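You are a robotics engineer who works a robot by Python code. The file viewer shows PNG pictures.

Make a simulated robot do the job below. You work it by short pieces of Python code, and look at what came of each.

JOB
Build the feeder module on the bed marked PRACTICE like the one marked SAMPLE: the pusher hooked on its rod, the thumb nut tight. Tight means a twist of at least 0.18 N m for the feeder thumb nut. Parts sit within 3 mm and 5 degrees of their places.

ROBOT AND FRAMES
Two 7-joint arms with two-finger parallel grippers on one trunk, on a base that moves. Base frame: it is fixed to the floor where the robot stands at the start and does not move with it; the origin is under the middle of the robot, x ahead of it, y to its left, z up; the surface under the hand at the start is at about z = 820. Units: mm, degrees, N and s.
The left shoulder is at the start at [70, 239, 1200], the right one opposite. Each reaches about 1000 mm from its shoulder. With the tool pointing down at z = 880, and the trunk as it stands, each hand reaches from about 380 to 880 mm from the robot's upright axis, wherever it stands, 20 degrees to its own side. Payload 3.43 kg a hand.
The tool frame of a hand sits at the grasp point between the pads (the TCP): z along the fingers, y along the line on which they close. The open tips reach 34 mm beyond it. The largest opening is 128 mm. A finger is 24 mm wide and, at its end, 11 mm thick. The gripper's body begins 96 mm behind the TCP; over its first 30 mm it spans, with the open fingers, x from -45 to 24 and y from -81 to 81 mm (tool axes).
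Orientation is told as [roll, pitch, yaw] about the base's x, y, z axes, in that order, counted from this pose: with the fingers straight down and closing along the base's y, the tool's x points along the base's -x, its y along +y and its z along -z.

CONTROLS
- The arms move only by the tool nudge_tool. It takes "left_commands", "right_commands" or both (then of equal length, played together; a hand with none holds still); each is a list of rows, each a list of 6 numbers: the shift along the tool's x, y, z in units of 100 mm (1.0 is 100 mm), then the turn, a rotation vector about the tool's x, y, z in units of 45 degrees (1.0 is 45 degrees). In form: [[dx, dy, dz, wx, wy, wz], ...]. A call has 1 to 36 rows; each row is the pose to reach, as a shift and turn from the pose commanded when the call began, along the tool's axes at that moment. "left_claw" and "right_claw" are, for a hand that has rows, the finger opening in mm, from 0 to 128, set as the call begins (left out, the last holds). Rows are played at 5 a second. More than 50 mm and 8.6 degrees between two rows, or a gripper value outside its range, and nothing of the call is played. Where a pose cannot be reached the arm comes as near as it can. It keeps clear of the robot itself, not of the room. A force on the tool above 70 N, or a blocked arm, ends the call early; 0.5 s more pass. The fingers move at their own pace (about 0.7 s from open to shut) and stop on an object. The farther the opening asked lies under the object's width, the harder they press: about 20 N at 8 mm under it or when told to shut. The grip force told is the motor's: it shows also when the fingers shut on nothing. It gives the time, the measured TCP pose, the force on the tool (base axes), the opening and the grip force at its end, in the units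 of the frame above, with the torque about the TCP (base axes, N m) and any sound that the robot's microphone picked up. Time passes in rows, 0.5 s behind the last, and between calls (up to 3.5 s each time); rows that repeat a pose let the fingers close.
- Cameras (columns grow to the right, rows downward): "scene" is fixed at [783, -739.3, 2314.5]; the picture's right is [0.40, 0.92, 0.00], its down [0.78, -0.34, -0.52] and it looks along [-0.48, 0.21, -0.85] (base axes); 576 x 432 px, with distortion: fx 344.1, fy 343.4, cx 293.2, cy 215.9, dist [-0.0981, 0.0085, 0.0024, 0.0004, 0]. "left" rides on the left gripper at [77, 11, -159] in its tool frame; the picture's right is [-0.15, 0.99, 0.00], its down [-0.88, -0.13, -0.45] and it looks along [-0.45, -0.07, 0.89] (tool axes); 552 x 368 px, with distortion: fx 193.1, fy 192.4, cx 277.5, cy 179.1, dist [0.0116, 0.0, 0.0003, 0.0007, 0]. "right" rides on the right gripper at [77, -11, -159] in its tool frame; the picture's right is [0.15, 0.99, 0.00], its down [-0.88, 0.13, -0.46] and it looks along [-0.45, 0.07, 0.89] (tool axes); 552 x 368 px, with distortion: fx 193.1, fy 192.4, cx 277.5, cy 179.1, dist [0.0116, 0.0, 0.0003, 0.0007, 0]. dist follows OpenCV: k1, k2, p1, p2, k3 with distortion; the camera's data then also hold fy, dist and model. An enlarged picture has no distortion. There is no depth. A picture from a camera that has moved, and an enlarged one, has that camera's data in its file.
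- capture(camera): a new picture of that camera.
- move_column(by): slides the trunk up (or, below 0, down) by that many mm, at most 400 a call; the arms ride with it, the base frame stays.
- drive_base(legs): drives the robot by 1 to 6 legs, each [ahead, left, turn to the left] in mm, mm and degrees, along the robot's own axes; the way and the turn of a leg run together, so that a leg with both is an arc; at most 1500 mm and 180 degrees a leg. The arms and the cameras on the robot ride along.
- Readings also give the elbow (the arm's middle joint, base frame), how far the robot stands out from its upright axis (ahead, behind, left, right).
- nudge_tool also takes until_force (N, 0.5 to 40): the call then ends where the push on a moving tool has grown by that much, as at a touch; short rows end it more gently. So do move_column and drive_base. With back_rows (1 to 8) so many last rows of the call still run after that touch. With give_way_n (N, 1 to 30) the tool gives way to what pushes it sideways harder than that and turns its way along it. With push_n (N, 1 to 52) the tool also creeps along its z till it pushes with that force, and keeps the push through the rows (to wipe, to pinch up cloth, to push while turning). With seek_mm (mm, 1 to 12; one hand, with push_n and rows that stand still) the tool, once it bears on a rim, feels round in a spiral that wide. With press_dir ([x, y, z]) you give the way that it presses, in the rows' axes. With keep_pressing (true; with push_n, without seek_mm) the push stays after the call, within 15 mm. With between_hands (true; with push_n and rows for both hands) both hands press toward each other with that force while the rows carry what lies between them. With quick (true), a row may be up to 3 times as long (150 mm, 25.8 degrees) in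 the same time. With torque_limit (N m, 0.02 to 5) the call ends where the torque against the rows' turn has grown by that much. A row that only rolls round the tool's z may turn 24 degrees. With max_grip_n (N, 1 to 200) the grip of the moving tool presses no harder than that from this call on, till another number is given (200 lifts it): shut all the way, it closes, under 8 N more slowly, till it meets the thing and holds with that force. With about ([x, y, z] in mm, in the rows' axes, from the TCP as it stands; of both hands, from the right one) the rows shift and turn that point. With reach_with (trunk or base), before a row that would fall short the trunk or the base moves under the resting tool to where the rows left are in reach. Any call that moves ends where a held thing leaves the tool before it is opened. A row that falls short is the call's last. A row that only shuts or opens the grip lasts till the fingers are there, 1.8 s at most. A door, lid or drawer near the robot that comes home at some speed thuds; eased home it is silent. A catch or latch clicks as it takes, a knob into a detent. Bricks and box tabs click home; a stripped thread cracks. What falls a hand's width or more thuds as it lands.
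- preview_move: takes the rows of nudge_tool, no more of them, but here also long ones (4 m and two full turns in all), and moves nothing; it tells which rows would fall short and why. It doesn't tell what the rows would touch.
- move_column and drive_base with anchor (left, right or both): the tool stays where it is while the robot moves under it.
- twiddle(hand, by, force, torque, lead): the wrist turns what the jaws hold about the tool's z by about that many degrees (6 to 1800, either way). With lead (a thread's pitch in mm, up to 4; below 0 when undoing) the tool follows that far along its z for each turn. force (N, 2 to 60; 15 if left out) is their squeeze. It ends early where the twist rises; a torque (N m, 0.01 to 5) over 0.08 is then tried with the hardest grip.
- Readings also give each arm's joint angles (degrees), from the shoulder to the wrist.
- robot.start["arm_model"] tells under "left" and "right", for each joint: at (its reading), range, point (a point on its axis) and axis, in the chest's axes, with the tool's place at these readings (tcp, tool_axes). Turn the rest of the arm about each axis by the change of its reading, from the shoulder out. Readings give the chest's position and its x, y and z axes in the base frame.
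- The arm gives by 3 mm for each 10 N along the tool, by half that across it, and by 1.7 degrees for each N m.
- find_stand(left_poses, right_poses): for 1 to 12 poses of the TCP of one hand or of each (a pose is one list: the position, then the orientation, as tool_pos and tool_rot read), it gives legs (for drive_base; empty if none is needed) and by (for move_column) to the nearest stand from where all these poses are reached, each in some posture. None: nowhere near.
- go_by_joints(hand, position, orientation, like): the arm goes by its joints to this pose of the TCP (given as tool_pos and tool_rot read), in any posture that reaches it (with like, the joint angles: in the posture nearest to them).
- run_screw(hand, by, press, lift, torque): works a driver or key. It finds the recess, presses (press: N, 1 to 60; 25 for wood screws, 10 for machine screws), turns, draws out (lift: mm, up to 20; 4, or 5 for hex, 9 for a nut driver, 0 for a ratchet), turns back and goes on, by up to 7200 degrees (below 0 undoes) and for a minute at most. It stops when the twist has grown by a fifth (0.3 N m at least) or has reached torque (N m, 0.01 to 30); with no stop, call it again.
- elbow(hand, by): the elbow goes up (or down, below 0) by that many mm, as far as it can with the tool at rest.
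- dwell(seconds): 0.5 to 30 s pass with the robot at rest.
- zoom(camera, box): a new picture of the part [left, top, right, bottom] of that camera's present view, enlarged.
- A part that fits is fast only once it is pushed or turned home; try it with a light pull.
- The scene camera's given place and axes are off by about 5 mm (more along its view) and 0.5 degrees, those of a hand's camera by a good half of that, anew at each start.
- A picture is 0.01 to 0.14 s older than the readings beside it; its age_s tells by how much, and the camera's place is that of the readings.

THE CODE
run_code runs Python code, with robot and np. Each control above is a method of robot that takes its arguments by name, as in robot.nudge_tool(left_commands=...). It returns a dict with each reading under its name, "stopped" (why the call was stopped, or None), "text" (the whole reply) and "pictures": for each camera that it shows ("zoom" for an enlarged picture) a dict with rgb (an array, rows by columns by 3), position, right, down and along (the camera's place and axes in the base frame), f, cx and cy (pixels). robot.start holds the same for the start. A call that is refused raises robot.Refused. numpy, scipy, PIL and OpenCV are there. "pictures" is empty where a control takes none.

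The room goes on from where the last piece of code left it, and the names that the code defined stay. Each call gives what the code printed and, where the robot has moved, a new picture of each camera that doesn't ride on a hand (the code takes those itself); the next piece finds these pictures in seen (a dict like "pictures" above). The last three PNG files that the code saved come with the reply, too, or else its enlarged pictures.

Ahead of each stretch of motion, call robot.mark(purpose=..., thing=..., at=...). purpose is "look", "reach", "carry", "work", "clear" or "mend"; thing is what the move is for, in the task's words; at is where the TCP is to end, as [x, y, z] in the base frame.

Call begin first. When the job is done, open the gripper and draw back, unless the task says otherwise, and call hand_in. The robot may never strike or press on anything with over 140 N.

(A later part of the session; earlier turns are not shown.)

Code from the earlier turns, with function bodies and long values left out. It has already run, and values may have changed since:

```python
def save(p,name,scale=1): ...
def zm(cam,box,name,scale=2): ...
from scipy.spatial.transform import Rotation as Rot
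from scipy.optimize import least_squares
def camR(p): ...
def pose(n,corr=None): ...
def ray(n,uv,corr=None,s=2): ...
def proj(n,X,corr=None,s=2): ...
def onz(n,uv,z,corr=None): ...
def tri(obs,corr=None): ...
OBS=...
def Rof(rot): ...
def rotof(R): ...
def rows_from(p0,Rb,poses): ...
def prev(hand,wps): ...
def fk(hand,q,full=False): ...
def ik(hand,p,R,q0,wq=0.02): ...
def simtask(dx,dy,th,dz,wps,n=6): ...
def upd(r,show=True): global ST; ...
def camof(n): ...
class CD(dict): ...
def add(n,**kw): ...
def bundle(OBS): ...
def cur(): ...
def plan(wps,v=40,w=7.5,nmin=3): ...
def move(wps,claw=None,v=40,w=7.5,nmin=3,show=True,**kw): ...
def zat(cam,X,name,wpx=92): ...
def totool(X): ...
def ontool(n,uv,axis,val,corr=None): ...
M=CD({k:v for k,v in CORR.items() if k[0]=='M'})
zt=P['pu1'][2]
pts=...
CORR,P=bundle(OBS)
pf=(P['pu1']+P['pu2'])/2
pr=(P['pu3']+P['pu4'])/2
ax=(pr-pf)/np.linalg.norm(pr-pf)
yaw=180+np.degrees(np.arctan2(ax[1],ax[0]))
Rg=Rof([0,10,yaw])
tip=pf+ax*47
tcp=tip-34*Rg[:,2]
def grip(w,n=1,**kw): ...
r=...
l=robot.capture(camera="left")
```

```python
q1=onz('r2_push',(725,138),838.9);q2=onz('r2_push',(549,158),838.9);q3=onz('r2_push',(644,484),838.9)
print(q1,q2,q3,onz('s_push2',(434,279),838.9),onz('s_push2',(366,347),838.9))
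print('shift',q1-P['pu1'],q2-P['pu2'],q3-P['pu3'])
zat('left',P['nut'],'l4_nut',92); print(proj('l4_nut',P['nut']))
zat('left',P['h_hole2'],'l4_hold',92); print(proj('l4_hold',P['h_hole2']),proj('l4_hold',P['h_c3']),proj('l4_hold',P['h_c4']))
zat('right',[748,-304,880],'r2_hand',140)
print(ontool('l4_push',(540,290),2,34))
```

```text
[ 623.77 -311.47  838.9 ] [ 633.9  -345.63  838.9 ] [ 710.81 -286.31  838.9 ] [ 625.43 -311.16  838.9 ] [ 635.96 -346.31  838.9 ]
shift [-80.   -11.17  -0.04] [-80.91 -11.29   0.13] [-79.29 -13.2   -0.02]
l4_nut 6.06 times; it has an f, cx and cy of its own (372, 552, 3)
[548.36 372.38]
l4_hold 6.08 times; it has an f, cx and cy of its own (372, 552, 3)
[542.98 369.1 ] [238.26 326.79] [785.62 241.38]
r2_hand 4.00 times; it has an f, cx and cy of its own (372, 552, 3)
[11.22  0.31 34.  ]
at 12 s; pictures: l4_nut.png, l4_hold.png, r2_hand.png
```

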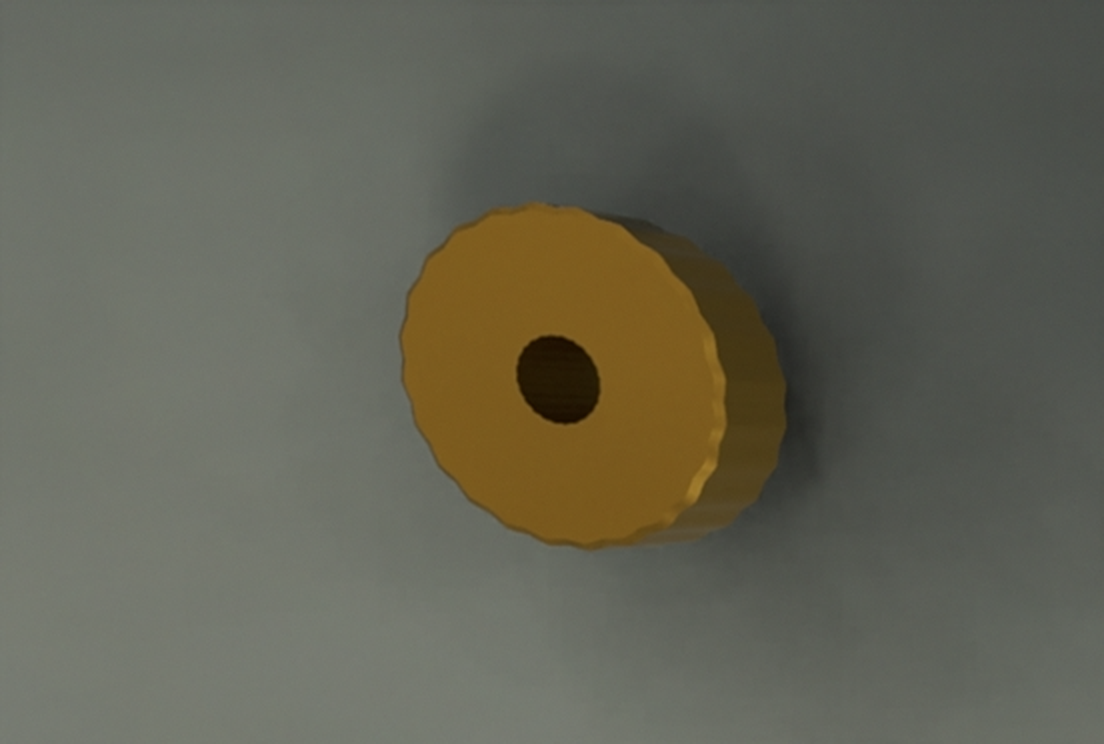

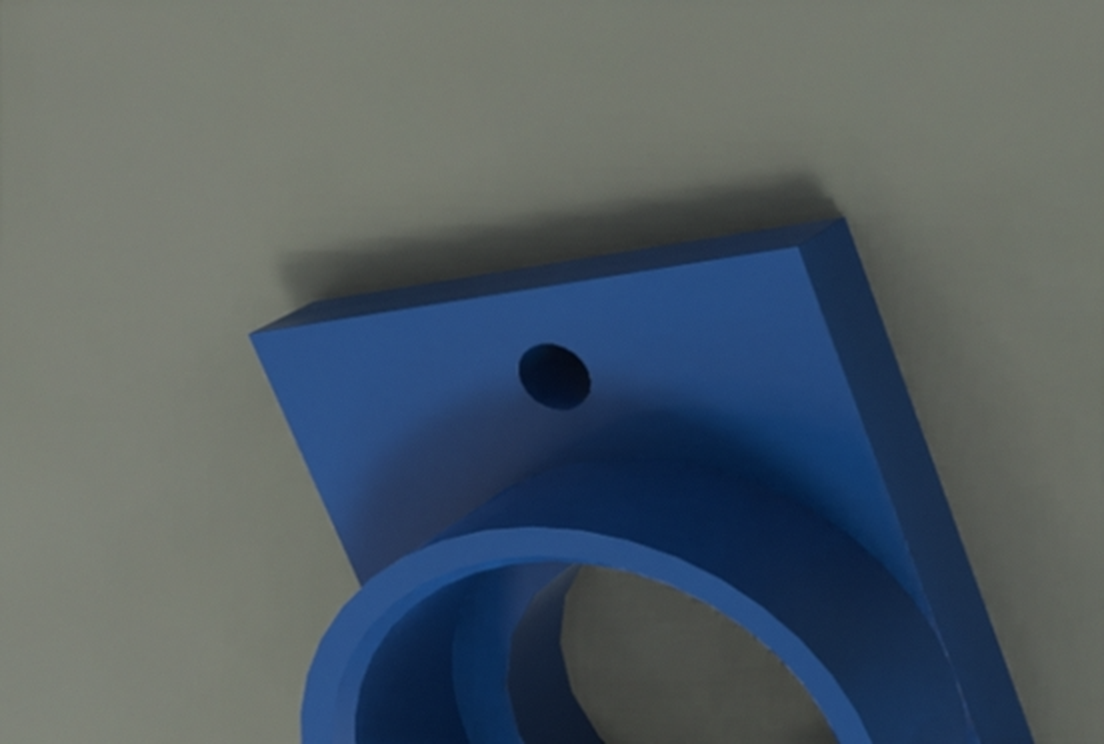

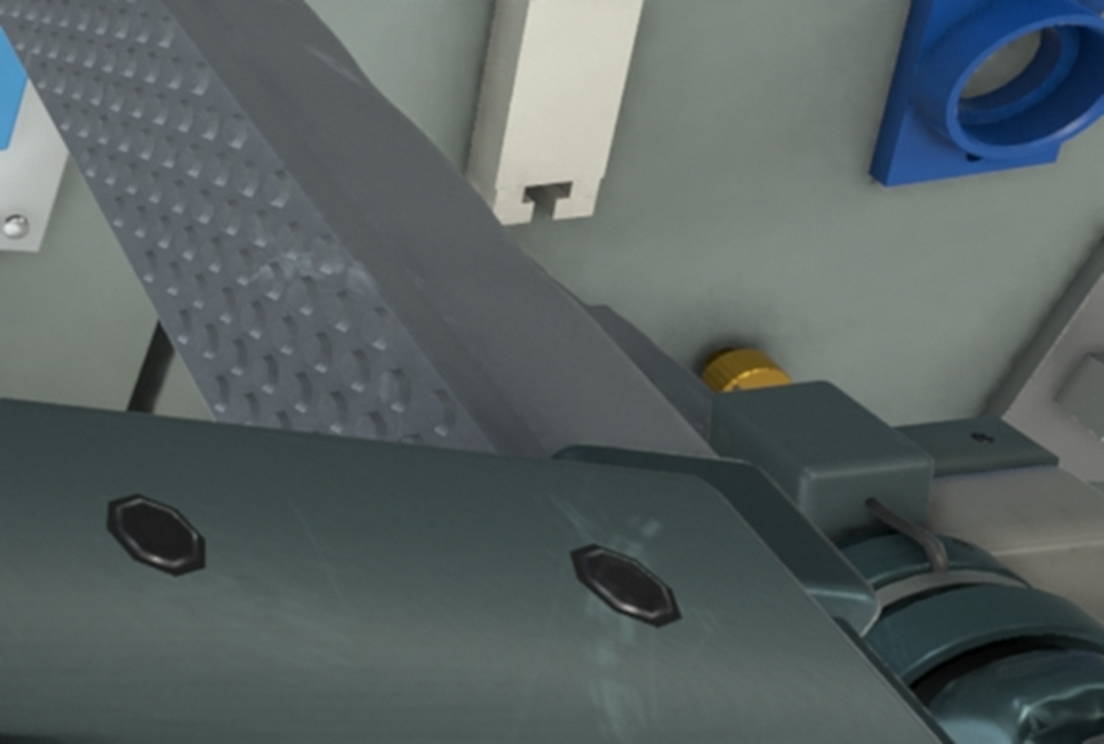

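```python
add('l4_nut',nut=(558,379)); add('l4_hold',h_hole2=(555,376),h_c3=(249,335),h_c4=(799,247))
pf=np.array([630.3,-328.7,838.9]); a=np.radians(16.5); ax=np.array([np.cos(a),np.sin(a),0]); yaw=196.5
Rg=Rof([0,10,yaw]); tip=pf+ax*47; tip[2]=825; tcp=tip-34*Rg[:,2]; print(tcp)
robot.mark(purpose="mend",thing="pusher",at=tcp.tolist())
r=move([[738,-306,884,0,10,197.6],[700,-312,895,0,10,197],[tcp[0]+3,tcp[1],884,0,10,yaw],[*tcp,0,10,yaw]],claw=60,v=22)
zat('left',pf+ax*45,'l5_push',170)
```

```text
[ 669.7  -317.03  858.48]
8 rows; stopped: None
t: 13.8
left_tool_pos: [669.0, -317.8, 861.0]
left_tool_rot: [-0.2, 10.2, -162.9]
left_force: [0.7, 0.3, 0.1]
left_ft_torque: [0.01, 0.01, -0.01]
left_grip_width: 60.0
left_gripper_force: 0.1
left_joint angles: [92.9, 9.7, -110.9, 83.5, -95.6, 70.3, 93.0]
left_elbow: [495.1, -39.0, 1207.7]
left joints allow a turn about the tool's z of: [260.0, -80.0]
robot x, y, heading: [-3.1, -318.6, 0.1]
chest position: [4.1, -320.6, 1197.4]
l5_push 3.25 times; it has an f, cx and cy of its own (372, 552, 3)
at 14 s; pictures: scene, l5_push.png
```

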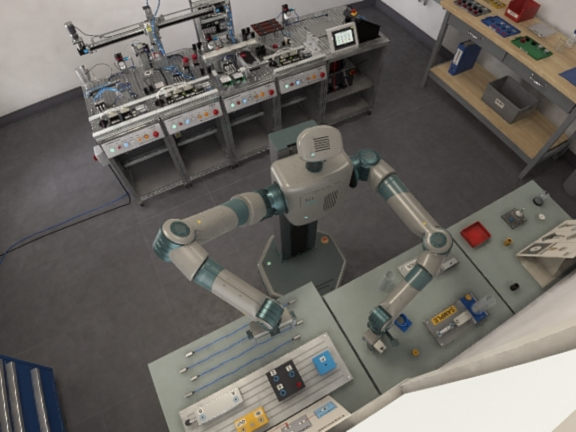

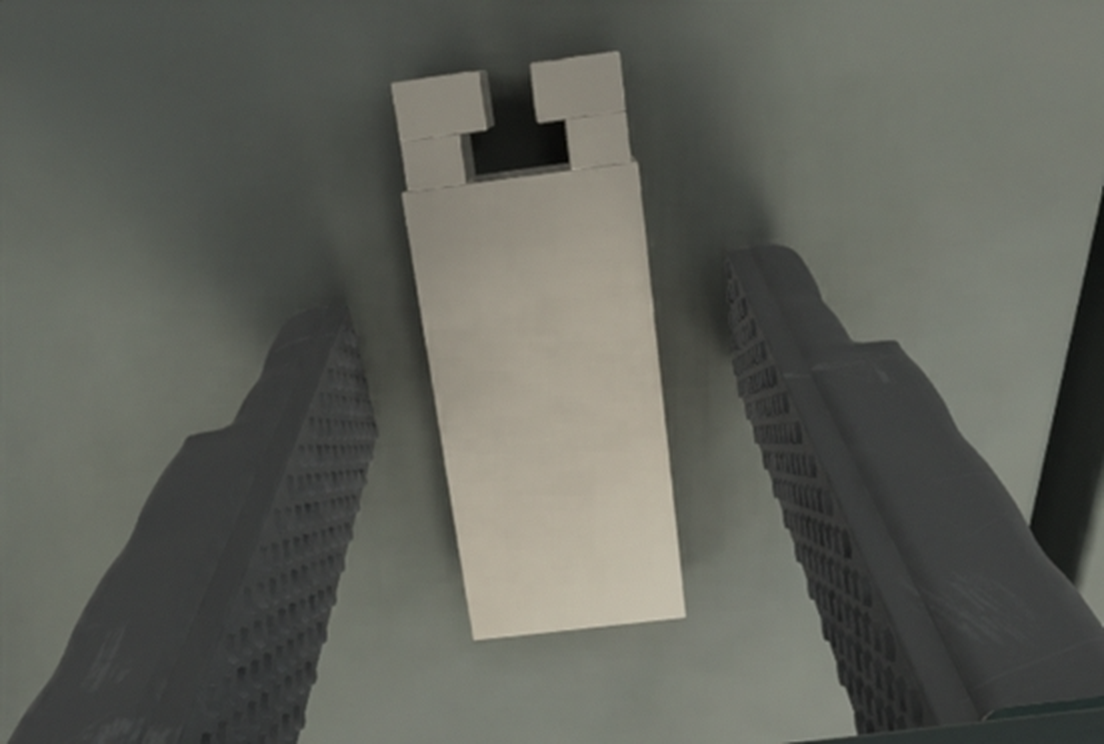

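```python
for uv in [(391,84),(618,51),(473,640),(686,616)]: print(totool(onz('l5_push',uv,838.9)))
robot.mark(purpose="mend",thing="pusher",at=[669,-317.8,859])
p0,e0=cur()
rows=rows_from(p0,Rof(e0),[(p0+[0,0,-1.5],Rof(e0))]*3)
r=upd(robot.nudge_tool(left_commands=rows,left_claw=24))
zat('left',pf+ax*45,'l6_push',170)
```

```text
[ 46.4  -17.7   30.86]
[46.2  16.11 30.71]
[-42.74 -19.73  14.83]
[-42.97  16.28  14.67]
t: 14.4
left_tool_pos: [668.8, -317.6, 860.3]
left_tool_rot: [-0.2, 10.2, -163.4]
left_force: [-0.3, 1.1, 2.1]
left_mean force: [0.43, 0.01, 2.25]
left_ft_torque: [0.01, -0.01, 0.03]
left_grip_width: 35.2
left_gripper_force: 19.7
left_joint angles: [92.8, 9.7, -110.9, 83.5, -95.7, 70.2, 92.6]
left_elbow: [495.1, -39.0, 1207.7]
left joints allow a turn about the tool's z of: [260.0, -80.0]
robot x, y, heading: [-3.1, -318.6, 0.1]
chest position: [3.7, -320.6, 1197.5]
l6_push 3.25 times; it has an f, cx and cy of its own (372, 552, 3)
at 14 s; pictures: scene, l6_push.png
```

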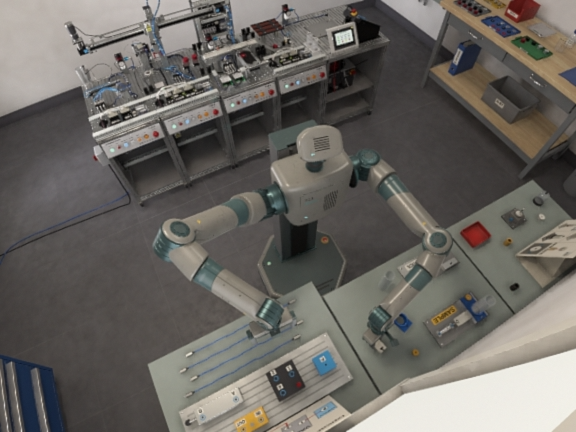

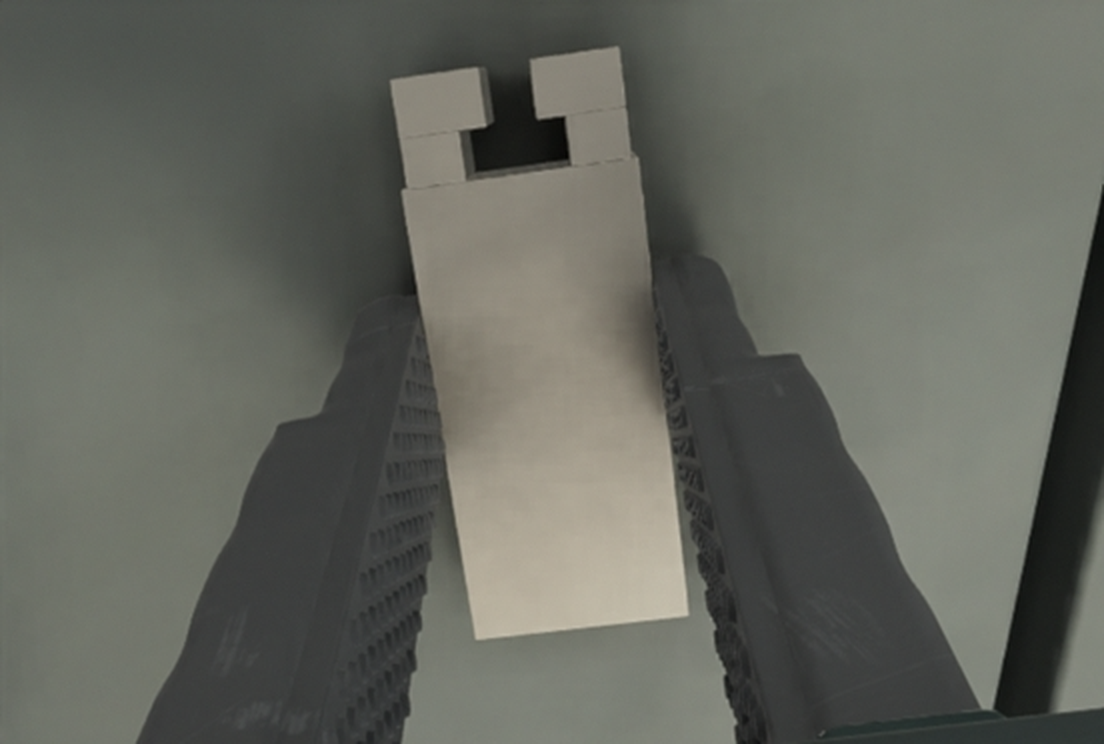

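```python
PT={k:totool(onz('l6_push',uv,838.9)) for k,uv in dict(r1=(390,80),r2=(618,46),f1=(475,640),f2=(689,615),a=(459,131),b=(466,181),c=(571,165),d=(565,115)).items()}
pocket=np.mean([PT[k] for k in 'abcd'],0); print(pocket)
OBS['head']=[('l_prac',(524,464)),('s_prac',(523,450)),('r_prac',(581,397)),('l2_prac',(488,444)),('l3_prac',(90,332))]
print(tri(OBS['head']))
head=tri(OBS['head'])[0]
Rg=Rof([0,10.2,93.85]); t=np.r_[head[:2],880]-Rg@pocket; print(t)
robot.mark(purpose="carry",thing="pusher",at=[t[0],t[1],868])
wps=[[667,-310,905,0,10.2,194],[630,-170,940,0,10.2,160],[550,40,935,0,10.2,112],[*t,0,10.2,93.85]]
rows,T=plan(wps); print(robot.preview_move(left_commands=rows)['text'], np.linalg.norm(T[:,:2]-P['tube_top'][:2],axis=1).min())
r=move(wps)
l=robot.capture(camera="left");save(l['pictures']['left'],'l.png',2)
p0,e0=cur()
zat('left',p0+Rof(e0)@[0,0,25],'l7_push',230)
zat('left',p0+Rof(e0)@pocket,'l7_slot',92)
```

```text
[34.95 -0.65 28.04]
(array([492.4 ,  80.96, 838.91]), array([0.5 , 0.55, 0.86, 0.57, 0.87]))
[489.11 120.19 901.4 ]
every row is in reach 146.38978502186768
17 rows; stopped: None
t: 18.8
left_tool_pos: [489.0, 121.2, 897.5]
left_tool_rot: [0.4, 10.7, 94.1]
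left_force: [-0.1, 0.6, -0.4]
left_ft_torque: [-0.01, -0.01, 0.04]
left_grip_width: 35.2
left_gripper_force: 20.0
left_joint angles: [99.0, 76.3, -111.9, 112.6, -84.5, 70.6, -52.2]
left_elbow: [199.4, 326.1, 1209.9]
left joints allow a turn about the tool's z of: [120.0, -220.0]
robot x, y, heading: [-3.1, -318.6, 0.1]
chest position: [3.7, -318.8, 1199.9]
l7_push 2.41 times; it has an f, cx and cy of its own (372, 552, 3)
l7_slot 6.00 times; it has an f, cx and cy of its own (372, 552, 3)
at 19 s; pictures: scene, l.png, l7_push.png, l7_slot.png
```

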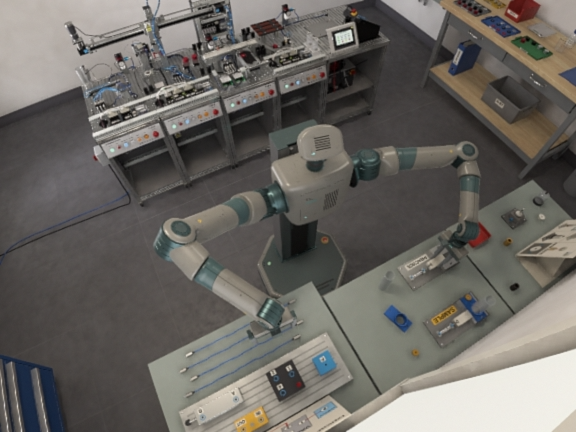

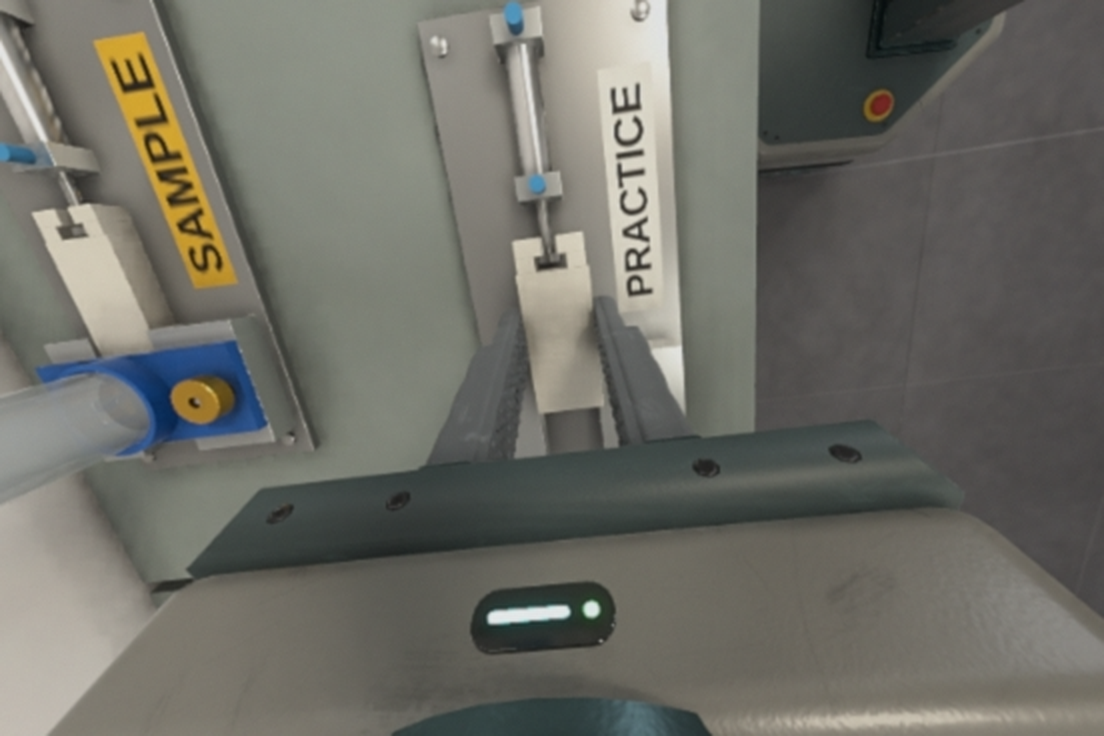

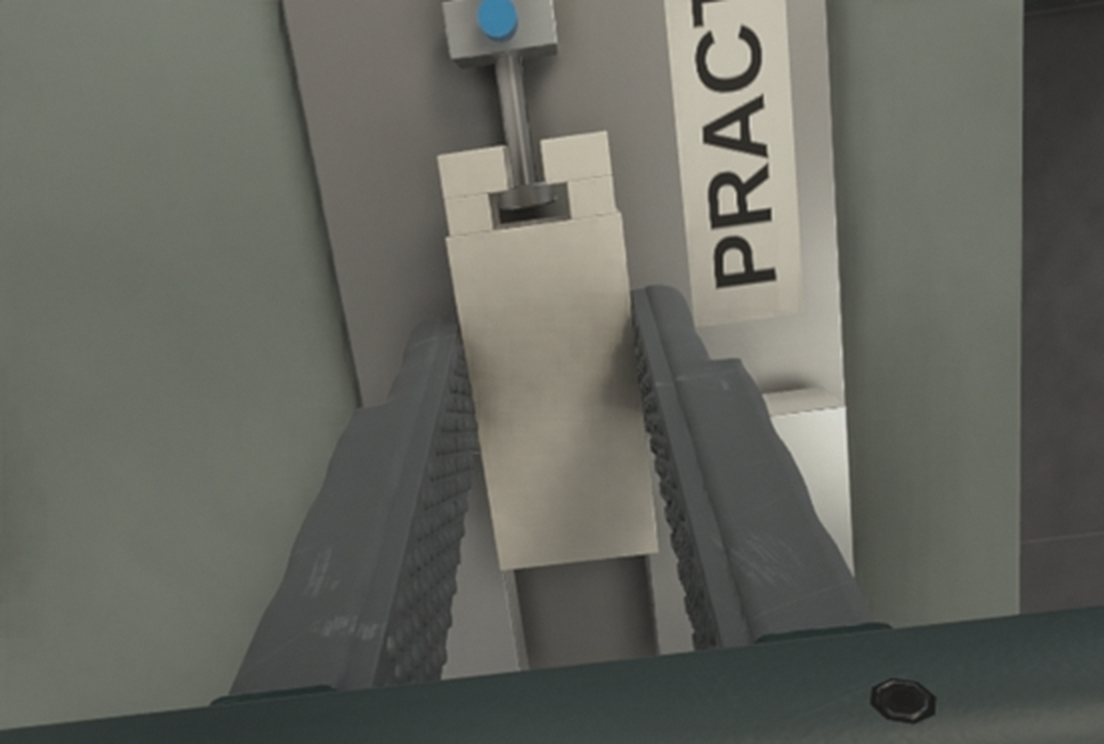

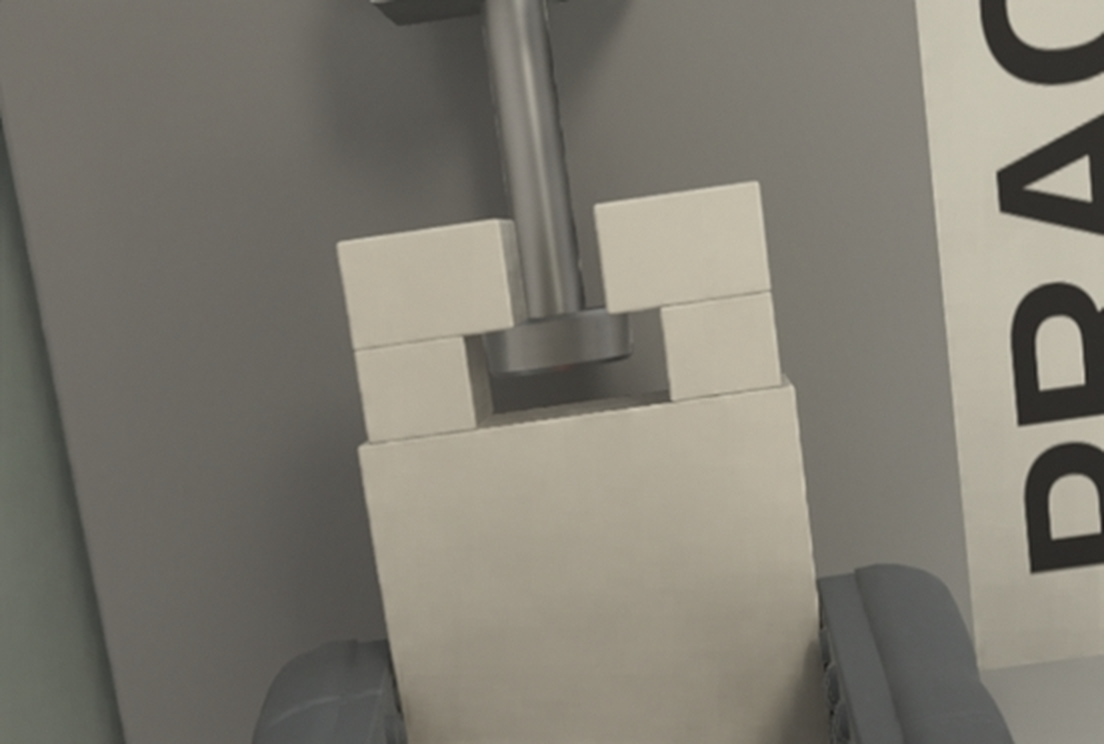

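```python
zat('left',[470,10,840],'l7_cyl',170)
zat('left',[720,110,850],'l7_samp',190)
zat('left',[490,170,849],'l7_chan',92)
for k in ('p_lab1','p_lab2','p_blue1','p_blue2','p_scr1','p_scr2'): print(k,proj('l7_cyl',P[k]))
p0,e0=cur()
for k in PT: print(k,proj('l7_push',p0+Rof(e0)@PT[k]),proj('l7_slot',p0+Rof(e0)@PT[k]))
```

```text
l7_cyl 3.26 times; it has an f, cx and cy of its own (372, 552, 3)
l7_samp 2.95 times; it has an f, cx and cy of its own (372, 552, 3)
l7_chan 6.01 times; it has an f, cx and cy of its own (372, 552, 3)
p_lab1 [773.33 192.67]
p_lab2 [600.86 221.4 ]
p_blue1 [329.5   37.69]
p_blue2 [404.86 588.48]
p_scr1 [741.07  23.49]
p_scr2 [ 87.36 140.44]
r1 [432.66 155.4 ] [325.07 240.87]
r2 [602.12 130.55] [747.2  178.97]
f1 [495.5  571.16] [ 481.6  1276.56]
f2 [654.3  552.99] [ 877.2 1231.3]
a [483.91 193.43] [452.73 335.6 ]
b [489.08 230.59] [465.62 428.17]
c [567.1  218.89] [659.96 399.04]
d [562.68 181.73] [648.96 306.47]
at 19 s; pictures: l7_cyl.png, l7_samp.png, l7_chan.png
```

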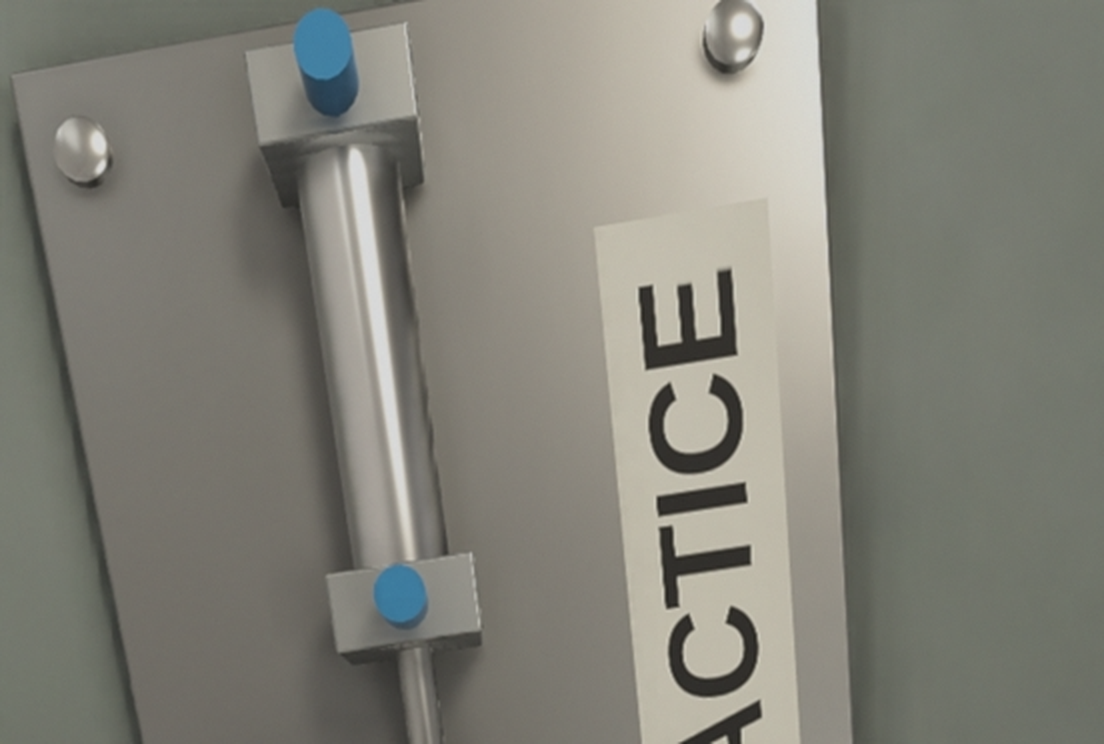

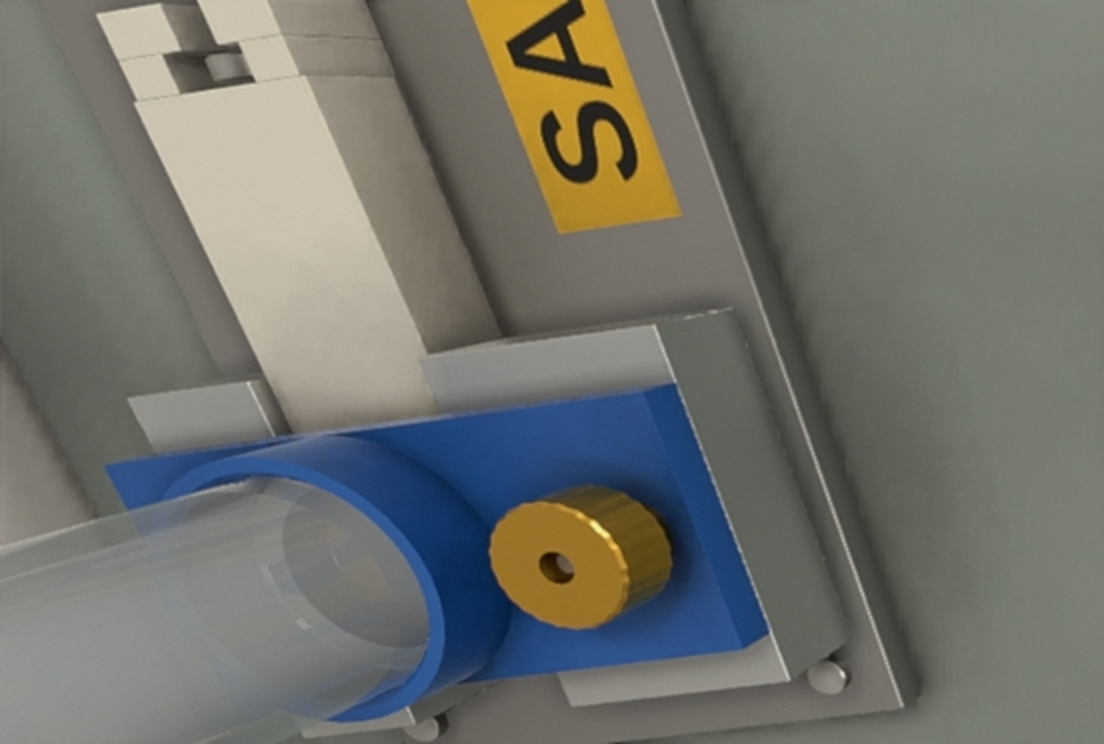

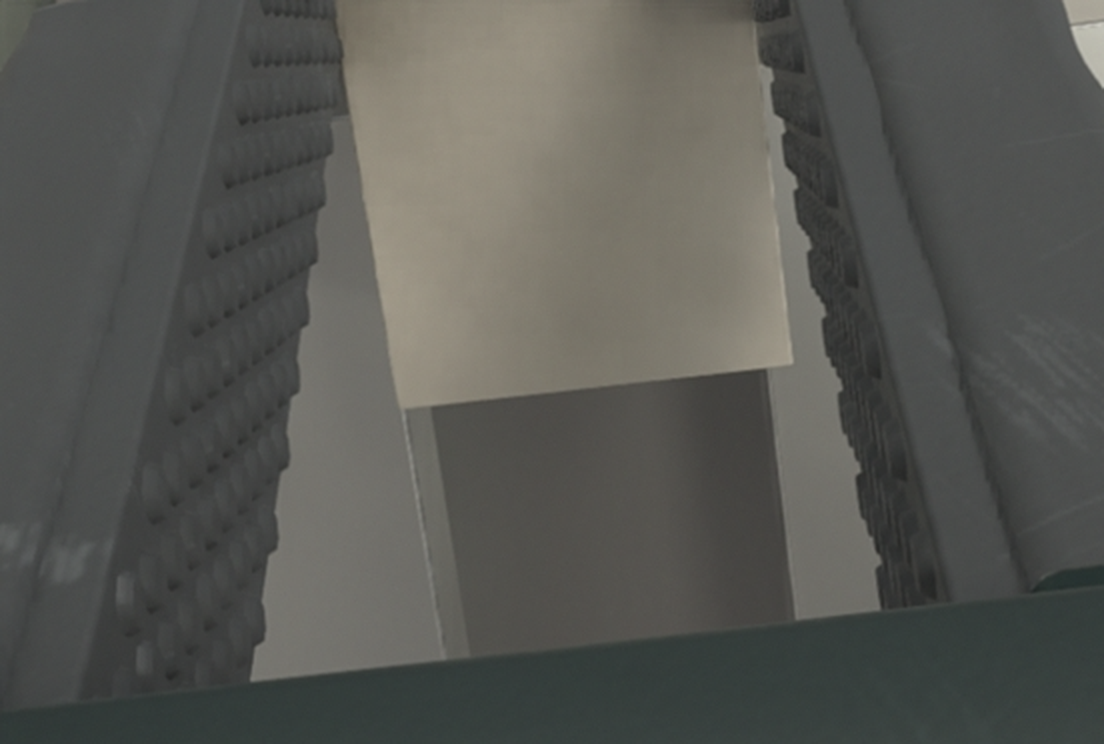

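```python
add('l7_cyl',p_lab1=(767,198),p_lab2=(594,227),p_blue1=(323,44),p_blue2=(399,594),p_scr1=(734,31),p_scr2=(81,148))
add('l7_push',p_A1=(845,406),p_lab4=(802,313))
add('l7_slot',p_lab3=(979,670))
add('l7_samp',s_lab3=(561,234),s_lab4=(681,215),s_A1=(655,325),s_hold1=(642,391),s_nut=(556,567),s_push2=(96,12))
CORR,P=bundle(OBS); print(CORR)
for k in P:
    if k[:2] in('p_','s_','he'): print(k,P[k],tri(OBS[k])[1])
for a,b in (('p_lab1','p_lab4'),('p_lab2','p_lab3'),('p_A1','p_A4'),('p_blue1','p_blue2')):
    d=P[b]-P[a]; print(np.degrees(np.arctan2(d[1],d[0])))
BY=3.85; RB=Rot.from_euler('z',BY,degrees=True).as_matrix()
def bed(X): return (np.array(X)-[490,120,0])@RB
def pnp(obs,x0,prior=None):
    def f(x):
        R=Rot.from_euler('xyz',x[3:],degrees=True).as_matrix()
        r=np.concatenate([proj(n,x[:3]+R@np.array(m))-uv for n,uv,m in obs])
        return r if prior is None else np.r_[r,(x-x0)/prior]
    s=least_squares(f,np.array(x0,float)); return s.x,np.abs(s.fun).max()
# pusher model from the picture on the table: origin pocket centre on top face, +y toward its nose
W6={k:onz('l6_push',uv,838.9) for k,uv in dict(r1=(390,80),r2=(618,46),f1=(475,640),f2=(689,615),a=(459,131),b=(466,181),c=(571,165),d=(565,115)).items()}
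o6=np.mean([W6[k] for k in 'abcd'],0); yv=(W6['f1']+W6['f2']-W6['r1']-W6['r2']); yv/=np.linalg.norm(yv); R6=np.stack([np.cross(yv,[0,0,1]),yv,[0,0,1]],1)
PM={k:(W6[k]-o6)@R6 for k in W6}; print(PM)
obs=[('l7_slot',uv,PM[k]) for k,uv in dict(r1=(336,243),r2=(758,181),a=(463,337),b=(476,428),c=(671,401),d=(660,308)).items()]+[('l7_chan',(400,409),PM['f1']),('l7_chan',(793,364),PM['f2'])]
x,e=pnp(obs,[492,81,876,0,0,3.85]); print('pusher',x,e,bed(x[:3]))
print('head',[bed(onz('l7_slot',uv,839)) for uv in [(491,372),(632,353),(484,328),(627,310)]])
print('head top',[bed(onz('l7_slot',uv,845.5)) for uv in [(557,314),(563,366)]])
print('rod',[bed(onz('l7_slot',uv,839)) for uv in [(486,30),(551,30),(528,310),(585,305)]])
print('chan',[bed(onz('l7_chan',uv,849.4)) for uv in [(405,410),(444,658),(767,368),(795,620)]])
```

```text
{'Ms': array([ 1.07,  0.22,  0.48, -0.4 ,  0.18,  0.62]), 'Ml': array([-1.33,  0.67, -0.51,  0.08, -0.26, -0.08]), 'Mr': array([ 0.57, -0.61,  1.64,  0.02,  0.  , -0.04]), 'l': array([-1.29,  0.99, -0.51, -0.02, -0.24, -0.04]), 'l2': array([-1.53,  0.6 , -0.54,  0.11, -0.33, -0.2 ]), 'l3': array([-1.13,  0.68, -0.4 ,  0.09, -0.22, -0.13]), 'l4': array([-1.72,  0.46, -0.35,  0.1 , -0.31,  0.02]), 'l7': array([-1.1 ,  0.67, -0.76,  0.11, -0.27, -0.08]), 'r': array([ 0.61, -0.64,  1.68,  0.02,  0.  , -0.05])}
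p_scr1 [438.81 -36.47 829.79] [0.21 0.06 0.21 0.16 0.07]
p_scr2 [542.36 -29.63 830.16] [0.15 0.31 0.29 0.07 0.31 0.24]
p_blue1 [500.22 -26.35 858.55] [0.93 0.3  0.5  0.28 0.45 0.12]
p_blue2 [495.67  43.57 858.54] [0.41 0.13 0.21 0.23 0.21 0.17]
p_lab1 [433.5  -14.6  828.15] [0.41 0.08 0.34 0.24 0.03]
p_lab2 [461.21 -12.88 828.14] [0.51 0.12 0.37 0.19 0.18 0.07]
p_lab3 [452.51 116.9  827.89] [0.26 0.12 0.43 0.05 0.19 0.08]
p_lab4 [424.88 115.08 827.89] [0.11 0.22 0.06 0.18 0.26 0.26]
p_A1 [419.96 134.92 848.91] [0.68 0.18 0.12 0.31 0.5 ]
p_A2 [470.45 138.58 848.56] [0.23 0.08 0.05 0.27]
p_A3 [465.2  217.92 847.6 ] [0.24 0.14 0.24]
p_A4 [414.71 214.49 848.16] [0.19 0.13 0.08]
p_B1 [507.93 140.75 848.34] [0.49 0.36 0.15 0.2 ]
p_B2 [534.98 142.98 848.09] [0.76 0.38 0.41 0.25]
p_B3 [529.55 222.04 848.68] [0.76 0.46 0.53 0.06]
p_B4 [502.97 220.43 847.79] [0.5  0.09 0.31 0.18]
p_stud [428.92 175.22 872.09] [0.48 0.16 0.34]
p_pin [523.24 181.59 861.32] [0.57 0.19 0.27 0.54]
s_scr1 [701.43 -69.01 829.69] [0.11 0.17 0.18 0.07]
s_scr2 [805.17 -62.3  830.01] [0.06 0.11 0.13]
s_lab3 [715.59  84.33 827.66] [0.48 0.36 0.58 0.26]
s_lab4 [687.9   82.37 827.99] [0.3  0.24 0.31 0.2 ]
s_nut [691.47 142.61 875.09] [0.29 0.12 0.14 0.05]
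s_blue1 [762.91 -59.04 858.72] [0.39 0.15 0.33]
s_blue2 [758.6   10.57 857.94] [0.08 0.08]
s_A1 [682.62 102.44 848.18] [0.43 0.2  0.35 0.1 ]
s_push1 [741.2   34.8  844.21] [0.92 0.4  1.1 ]
s_push2 [773.74  36.73 845.69] [0.08 0.19 0.13]
s_hold1 [682.58 114.17 855.16] [0.28 0.57 0.1  0.61]
head [492.99  81.49 838.03] [0.48 0.53 0.82 0.54 0.81]
93.80336176326574
93.8341119891446
93.77196753442485
93.72503839373368
{'r1': array([ 16.8, -12.1,   0. ]), 'r2': array([-16.77, -12.18,   0.  ]), 'f1': array([17.9 , 78.07,  0.  ]), 'f2': array([-17.87,  77.92,   0.  ]), 'a': array([ 7.88, -3.57,  0.  ]), 'b': array([7.95, 3.72, 0.  ]), 'c': array([-7.89,  3.54,  0.  ]), 'd': array([-7.94, -3.69,  0.  ])}
pusher [490.89  81.63 876.59  -0.87   1.15   3.84] 1.82854138553148 [ -1.69 -38.34 876.59]
head [array([  7.24, -37.62, 839.  ]), array([ -6.41, -37.51, 839.  ]), array([  7.28, -41.75, 839.  ]), array([ -6.47, -41.51, 839.  ])]
head top [array([ -0.1 , -42.17, 845.5 ]), array([  0.02, -37.47, 845.5 ])]
rod [array([  3.06, -67.99, 839.  ]), array([ -2.88, -67.14, 839.  ]), array([  2.87, -42.81, 839.  ]), array([ -2.57, -42.51, 839.  ])]
chan [array([ 19.05,  51.33, 849.4 ]), array([ 19.23,  80.18, 849.4 ]), array([-18.17,  51.41, 849.4 ]), array([-18.04,  80.29, 849.4 ])]
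at 19 s; pictures: none, as the robot has not moved
```

```python
def target_for(pt_tool,delta,rot):
    p0,e0=cur(); X=p0+Rof(e0)@pt_tool+delta; return np.r_[X-Rof(rot)@pt_tool,rot]
t=target_for(pocket,RB@[2.1,-1.3,-7.5],[-0.3,10.15,94.05]); print(t)
r=move([t],nmin=3)
p0,e0=cur()
BOX={}
zat('left',p0+Rof(e0)@pocket,'l8_slot',92)
zat('left',[490,165,849],'l8_chan',92)
```

```text
[490.89 119.82 890.37  -0.3   10.15  94.05]
3 rows; stopped: None
t: 20.0
left_tool_pos: [490.9, 118.8, 890.7]
left_tool_rot: [-0.3, 10.1, 94.1]
left_force: [0.4, -0.4, 0.1]
left_ft_torque: [0.01, 0.01, -0.03]
left_grip_width: 35.2
left_gripper_force: 19.6
left_joint angles: [98.3, 76.0, -112.1, 113.0, -86.1, 69.5, -51.3]
left_elbow: [203.6, 327.7, 1202.5]
left joints allow a turn about the tool's z of: [120.0, -220.0]
robot x, y, heading: [-3.1, -318.6, 0.1]
chest position: [3.8, -318.9, 1199.9]
l8_slot 6.00 times; it has an f, cx and cy of its own (372, 552, 3)
l8_chan 6.00 times; it has an f, cx and cy of its own (372, 552, 3)
at 20 s; pictures: scene, l8_slot.png, l8_chan.png
```

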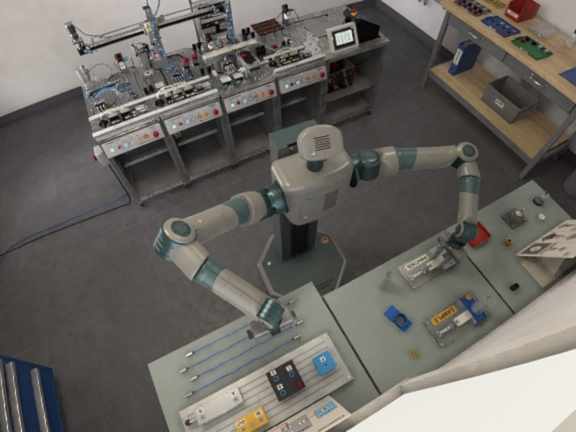

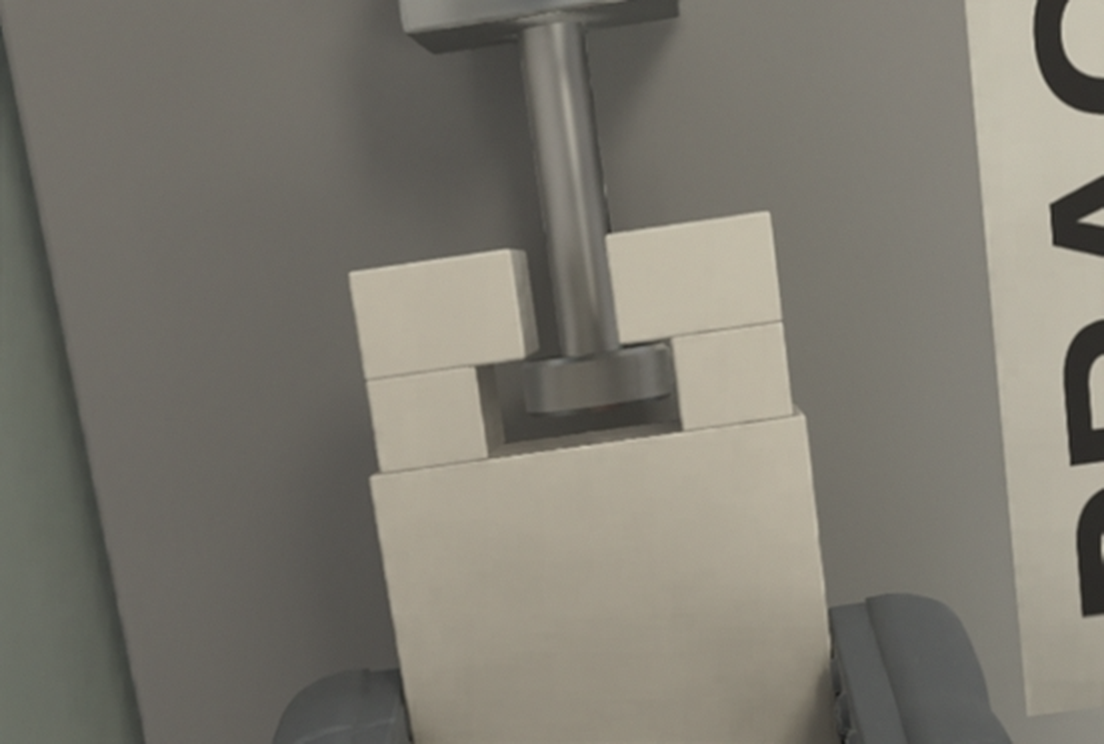

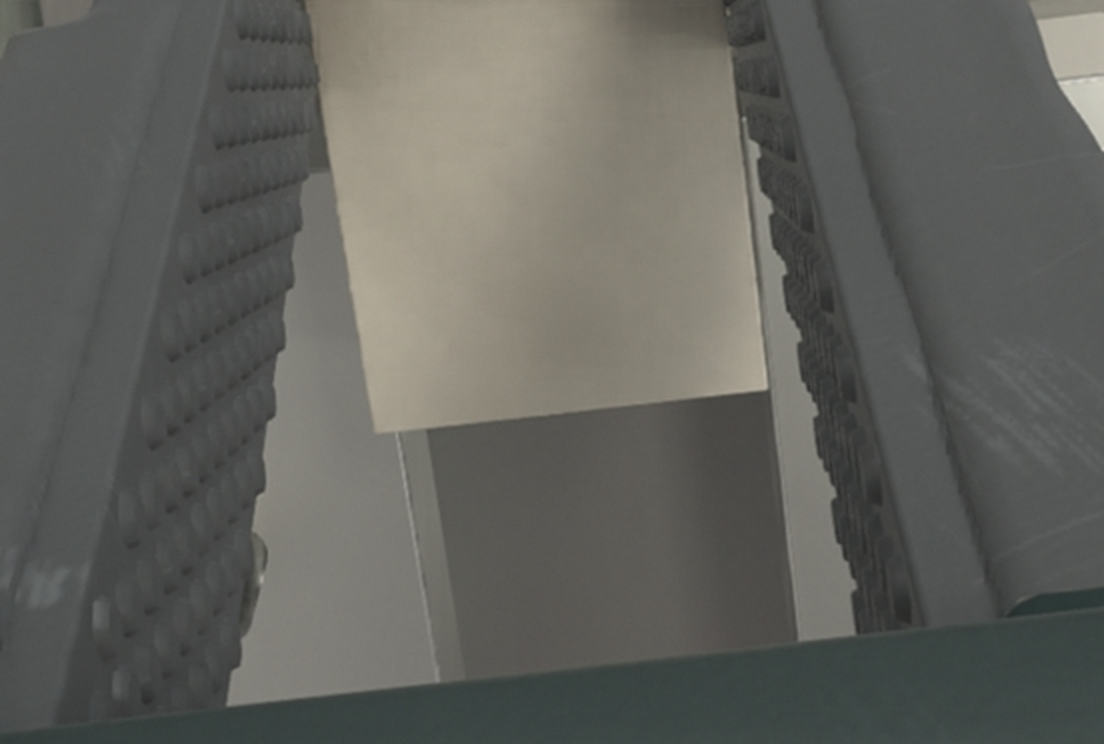

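```python
obs=[('l8_slot',uv,PM[k]) for k,uv in dict(r1=(348,273),r2=(769,211),a=(475,367),b=(488,458),c=(683,431),d=(671,338)).items()]+[('l8_chan',(375,433),PM['f1']),('l8_chan',(768,390),PM['f2'])]
x,e=pnp(obs,[492,81,869,0,0.3,3.85],prior=np.array([9,9,9,.3,.3,9])); print('pusher',x,e,bed(x[:3]))
Rp=Rot.from_euler('xyz',x[3:],degrees=True).as_matrix(); print('bottom pocket',bed(x[:3]+Rp@[0,0,-18]),'bottom nose',bed(x[:3]+Rp@[0,78,-18]))
print('head',[bed(onz('l8_slot',uv,838.5)) for uv in [(526,411),(671,393),(521,366),(668,345)]])
print('head top',[bed(onz('l8_slot',uv,845.5)) for uv in [(592,354),(598,407)]])
print('chan',[bed(onz('l8_chan',uv,848.6)) for uv in [(398,434),(439,681),(769,392),(798,640)]])
```

```text
pusher [492.71  81.91 869.18  -0.03   0.47   3.77] 1.556989231235093 [  0.14 -38.19 869.18]
bottom pocket [ -0.   -38.19 851.18] bottom nose [  0.1   39.81 851.14]
head [array([  6.94, -36.26, 838.5 ]), array([ -6.68, -36.03, 838.5 ]), array([  6.8 , -40.35, 838.5 ]), array([ -6.97, -40.33, 838.5 ])]
head top [array([ -0.23, -40.73, 845.5 ]), array([ -0.12, -36.08, 845.5 ])]
chan [array([ 18.81,  49.57, 848.6 ]), array([ 18.77,  77.83, 848.6 ]), array([-18.37,  49.54, 848.6 ]), array([-18.49,  77.41, 848.6 ])]
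at 20 s; pictures: none, as the robot has not moved
```

```python
def shift(d,n,show=True,**kw):
    p0,e0=cur(); rows=rows_from(p0,Rof(e0),[(p0+np.array(d)*(i+1)/n,Rof(e0)) for i in range(n)])
    r=robot.nudge_tool(left_commands=rows,**kw); print('stopped:',r['stopped']); return upd(r,show)
robot.mark(purpose="carry",thing="pusher",at=[490.9,118.8,867.5])
r=shift([0,0,-24],8,until_force=6)
p0,e0=cur()
zat('left',p0+Rof(e0)@pocket,'l9_slot',92)
zat('left',[490,165,849],'l9_chan',92)
```

```text
stopped: None
t: 21.9
left_tool_pos: [491.0, 118.8, 868.5]
left_tool_rot: [-0.3, 10.1, 94.2]
left_force: [-0.8, -0.2, 3.4]
left_ft_torque: [-0.09, 0.06, 0.03]
left_grip_width: 35.2
left_gripper_force: 19.9
left_joint angles: [95.7, 75.3, -112.6, 112.0, -87.3, 66.7, -51.6]
left_elbow: [206.5, 329.3, 1200.2]
left joints allow a turn about the tool's z of: [120.0, -220.0]
robot x, y, heading: [-3.1, -318.6, 0.1]
chest position: [3.5, -319.0, 1200.0]
l9_slot 6.00 times; it has an f, cx and cy of its own (372, 552, 3)
l9_chan 6.00 times; it has an f, cx and cy of its own (372, 552, 3)
at 22 s; pictures: scene, l9_slot.png, l9_chan.png
```

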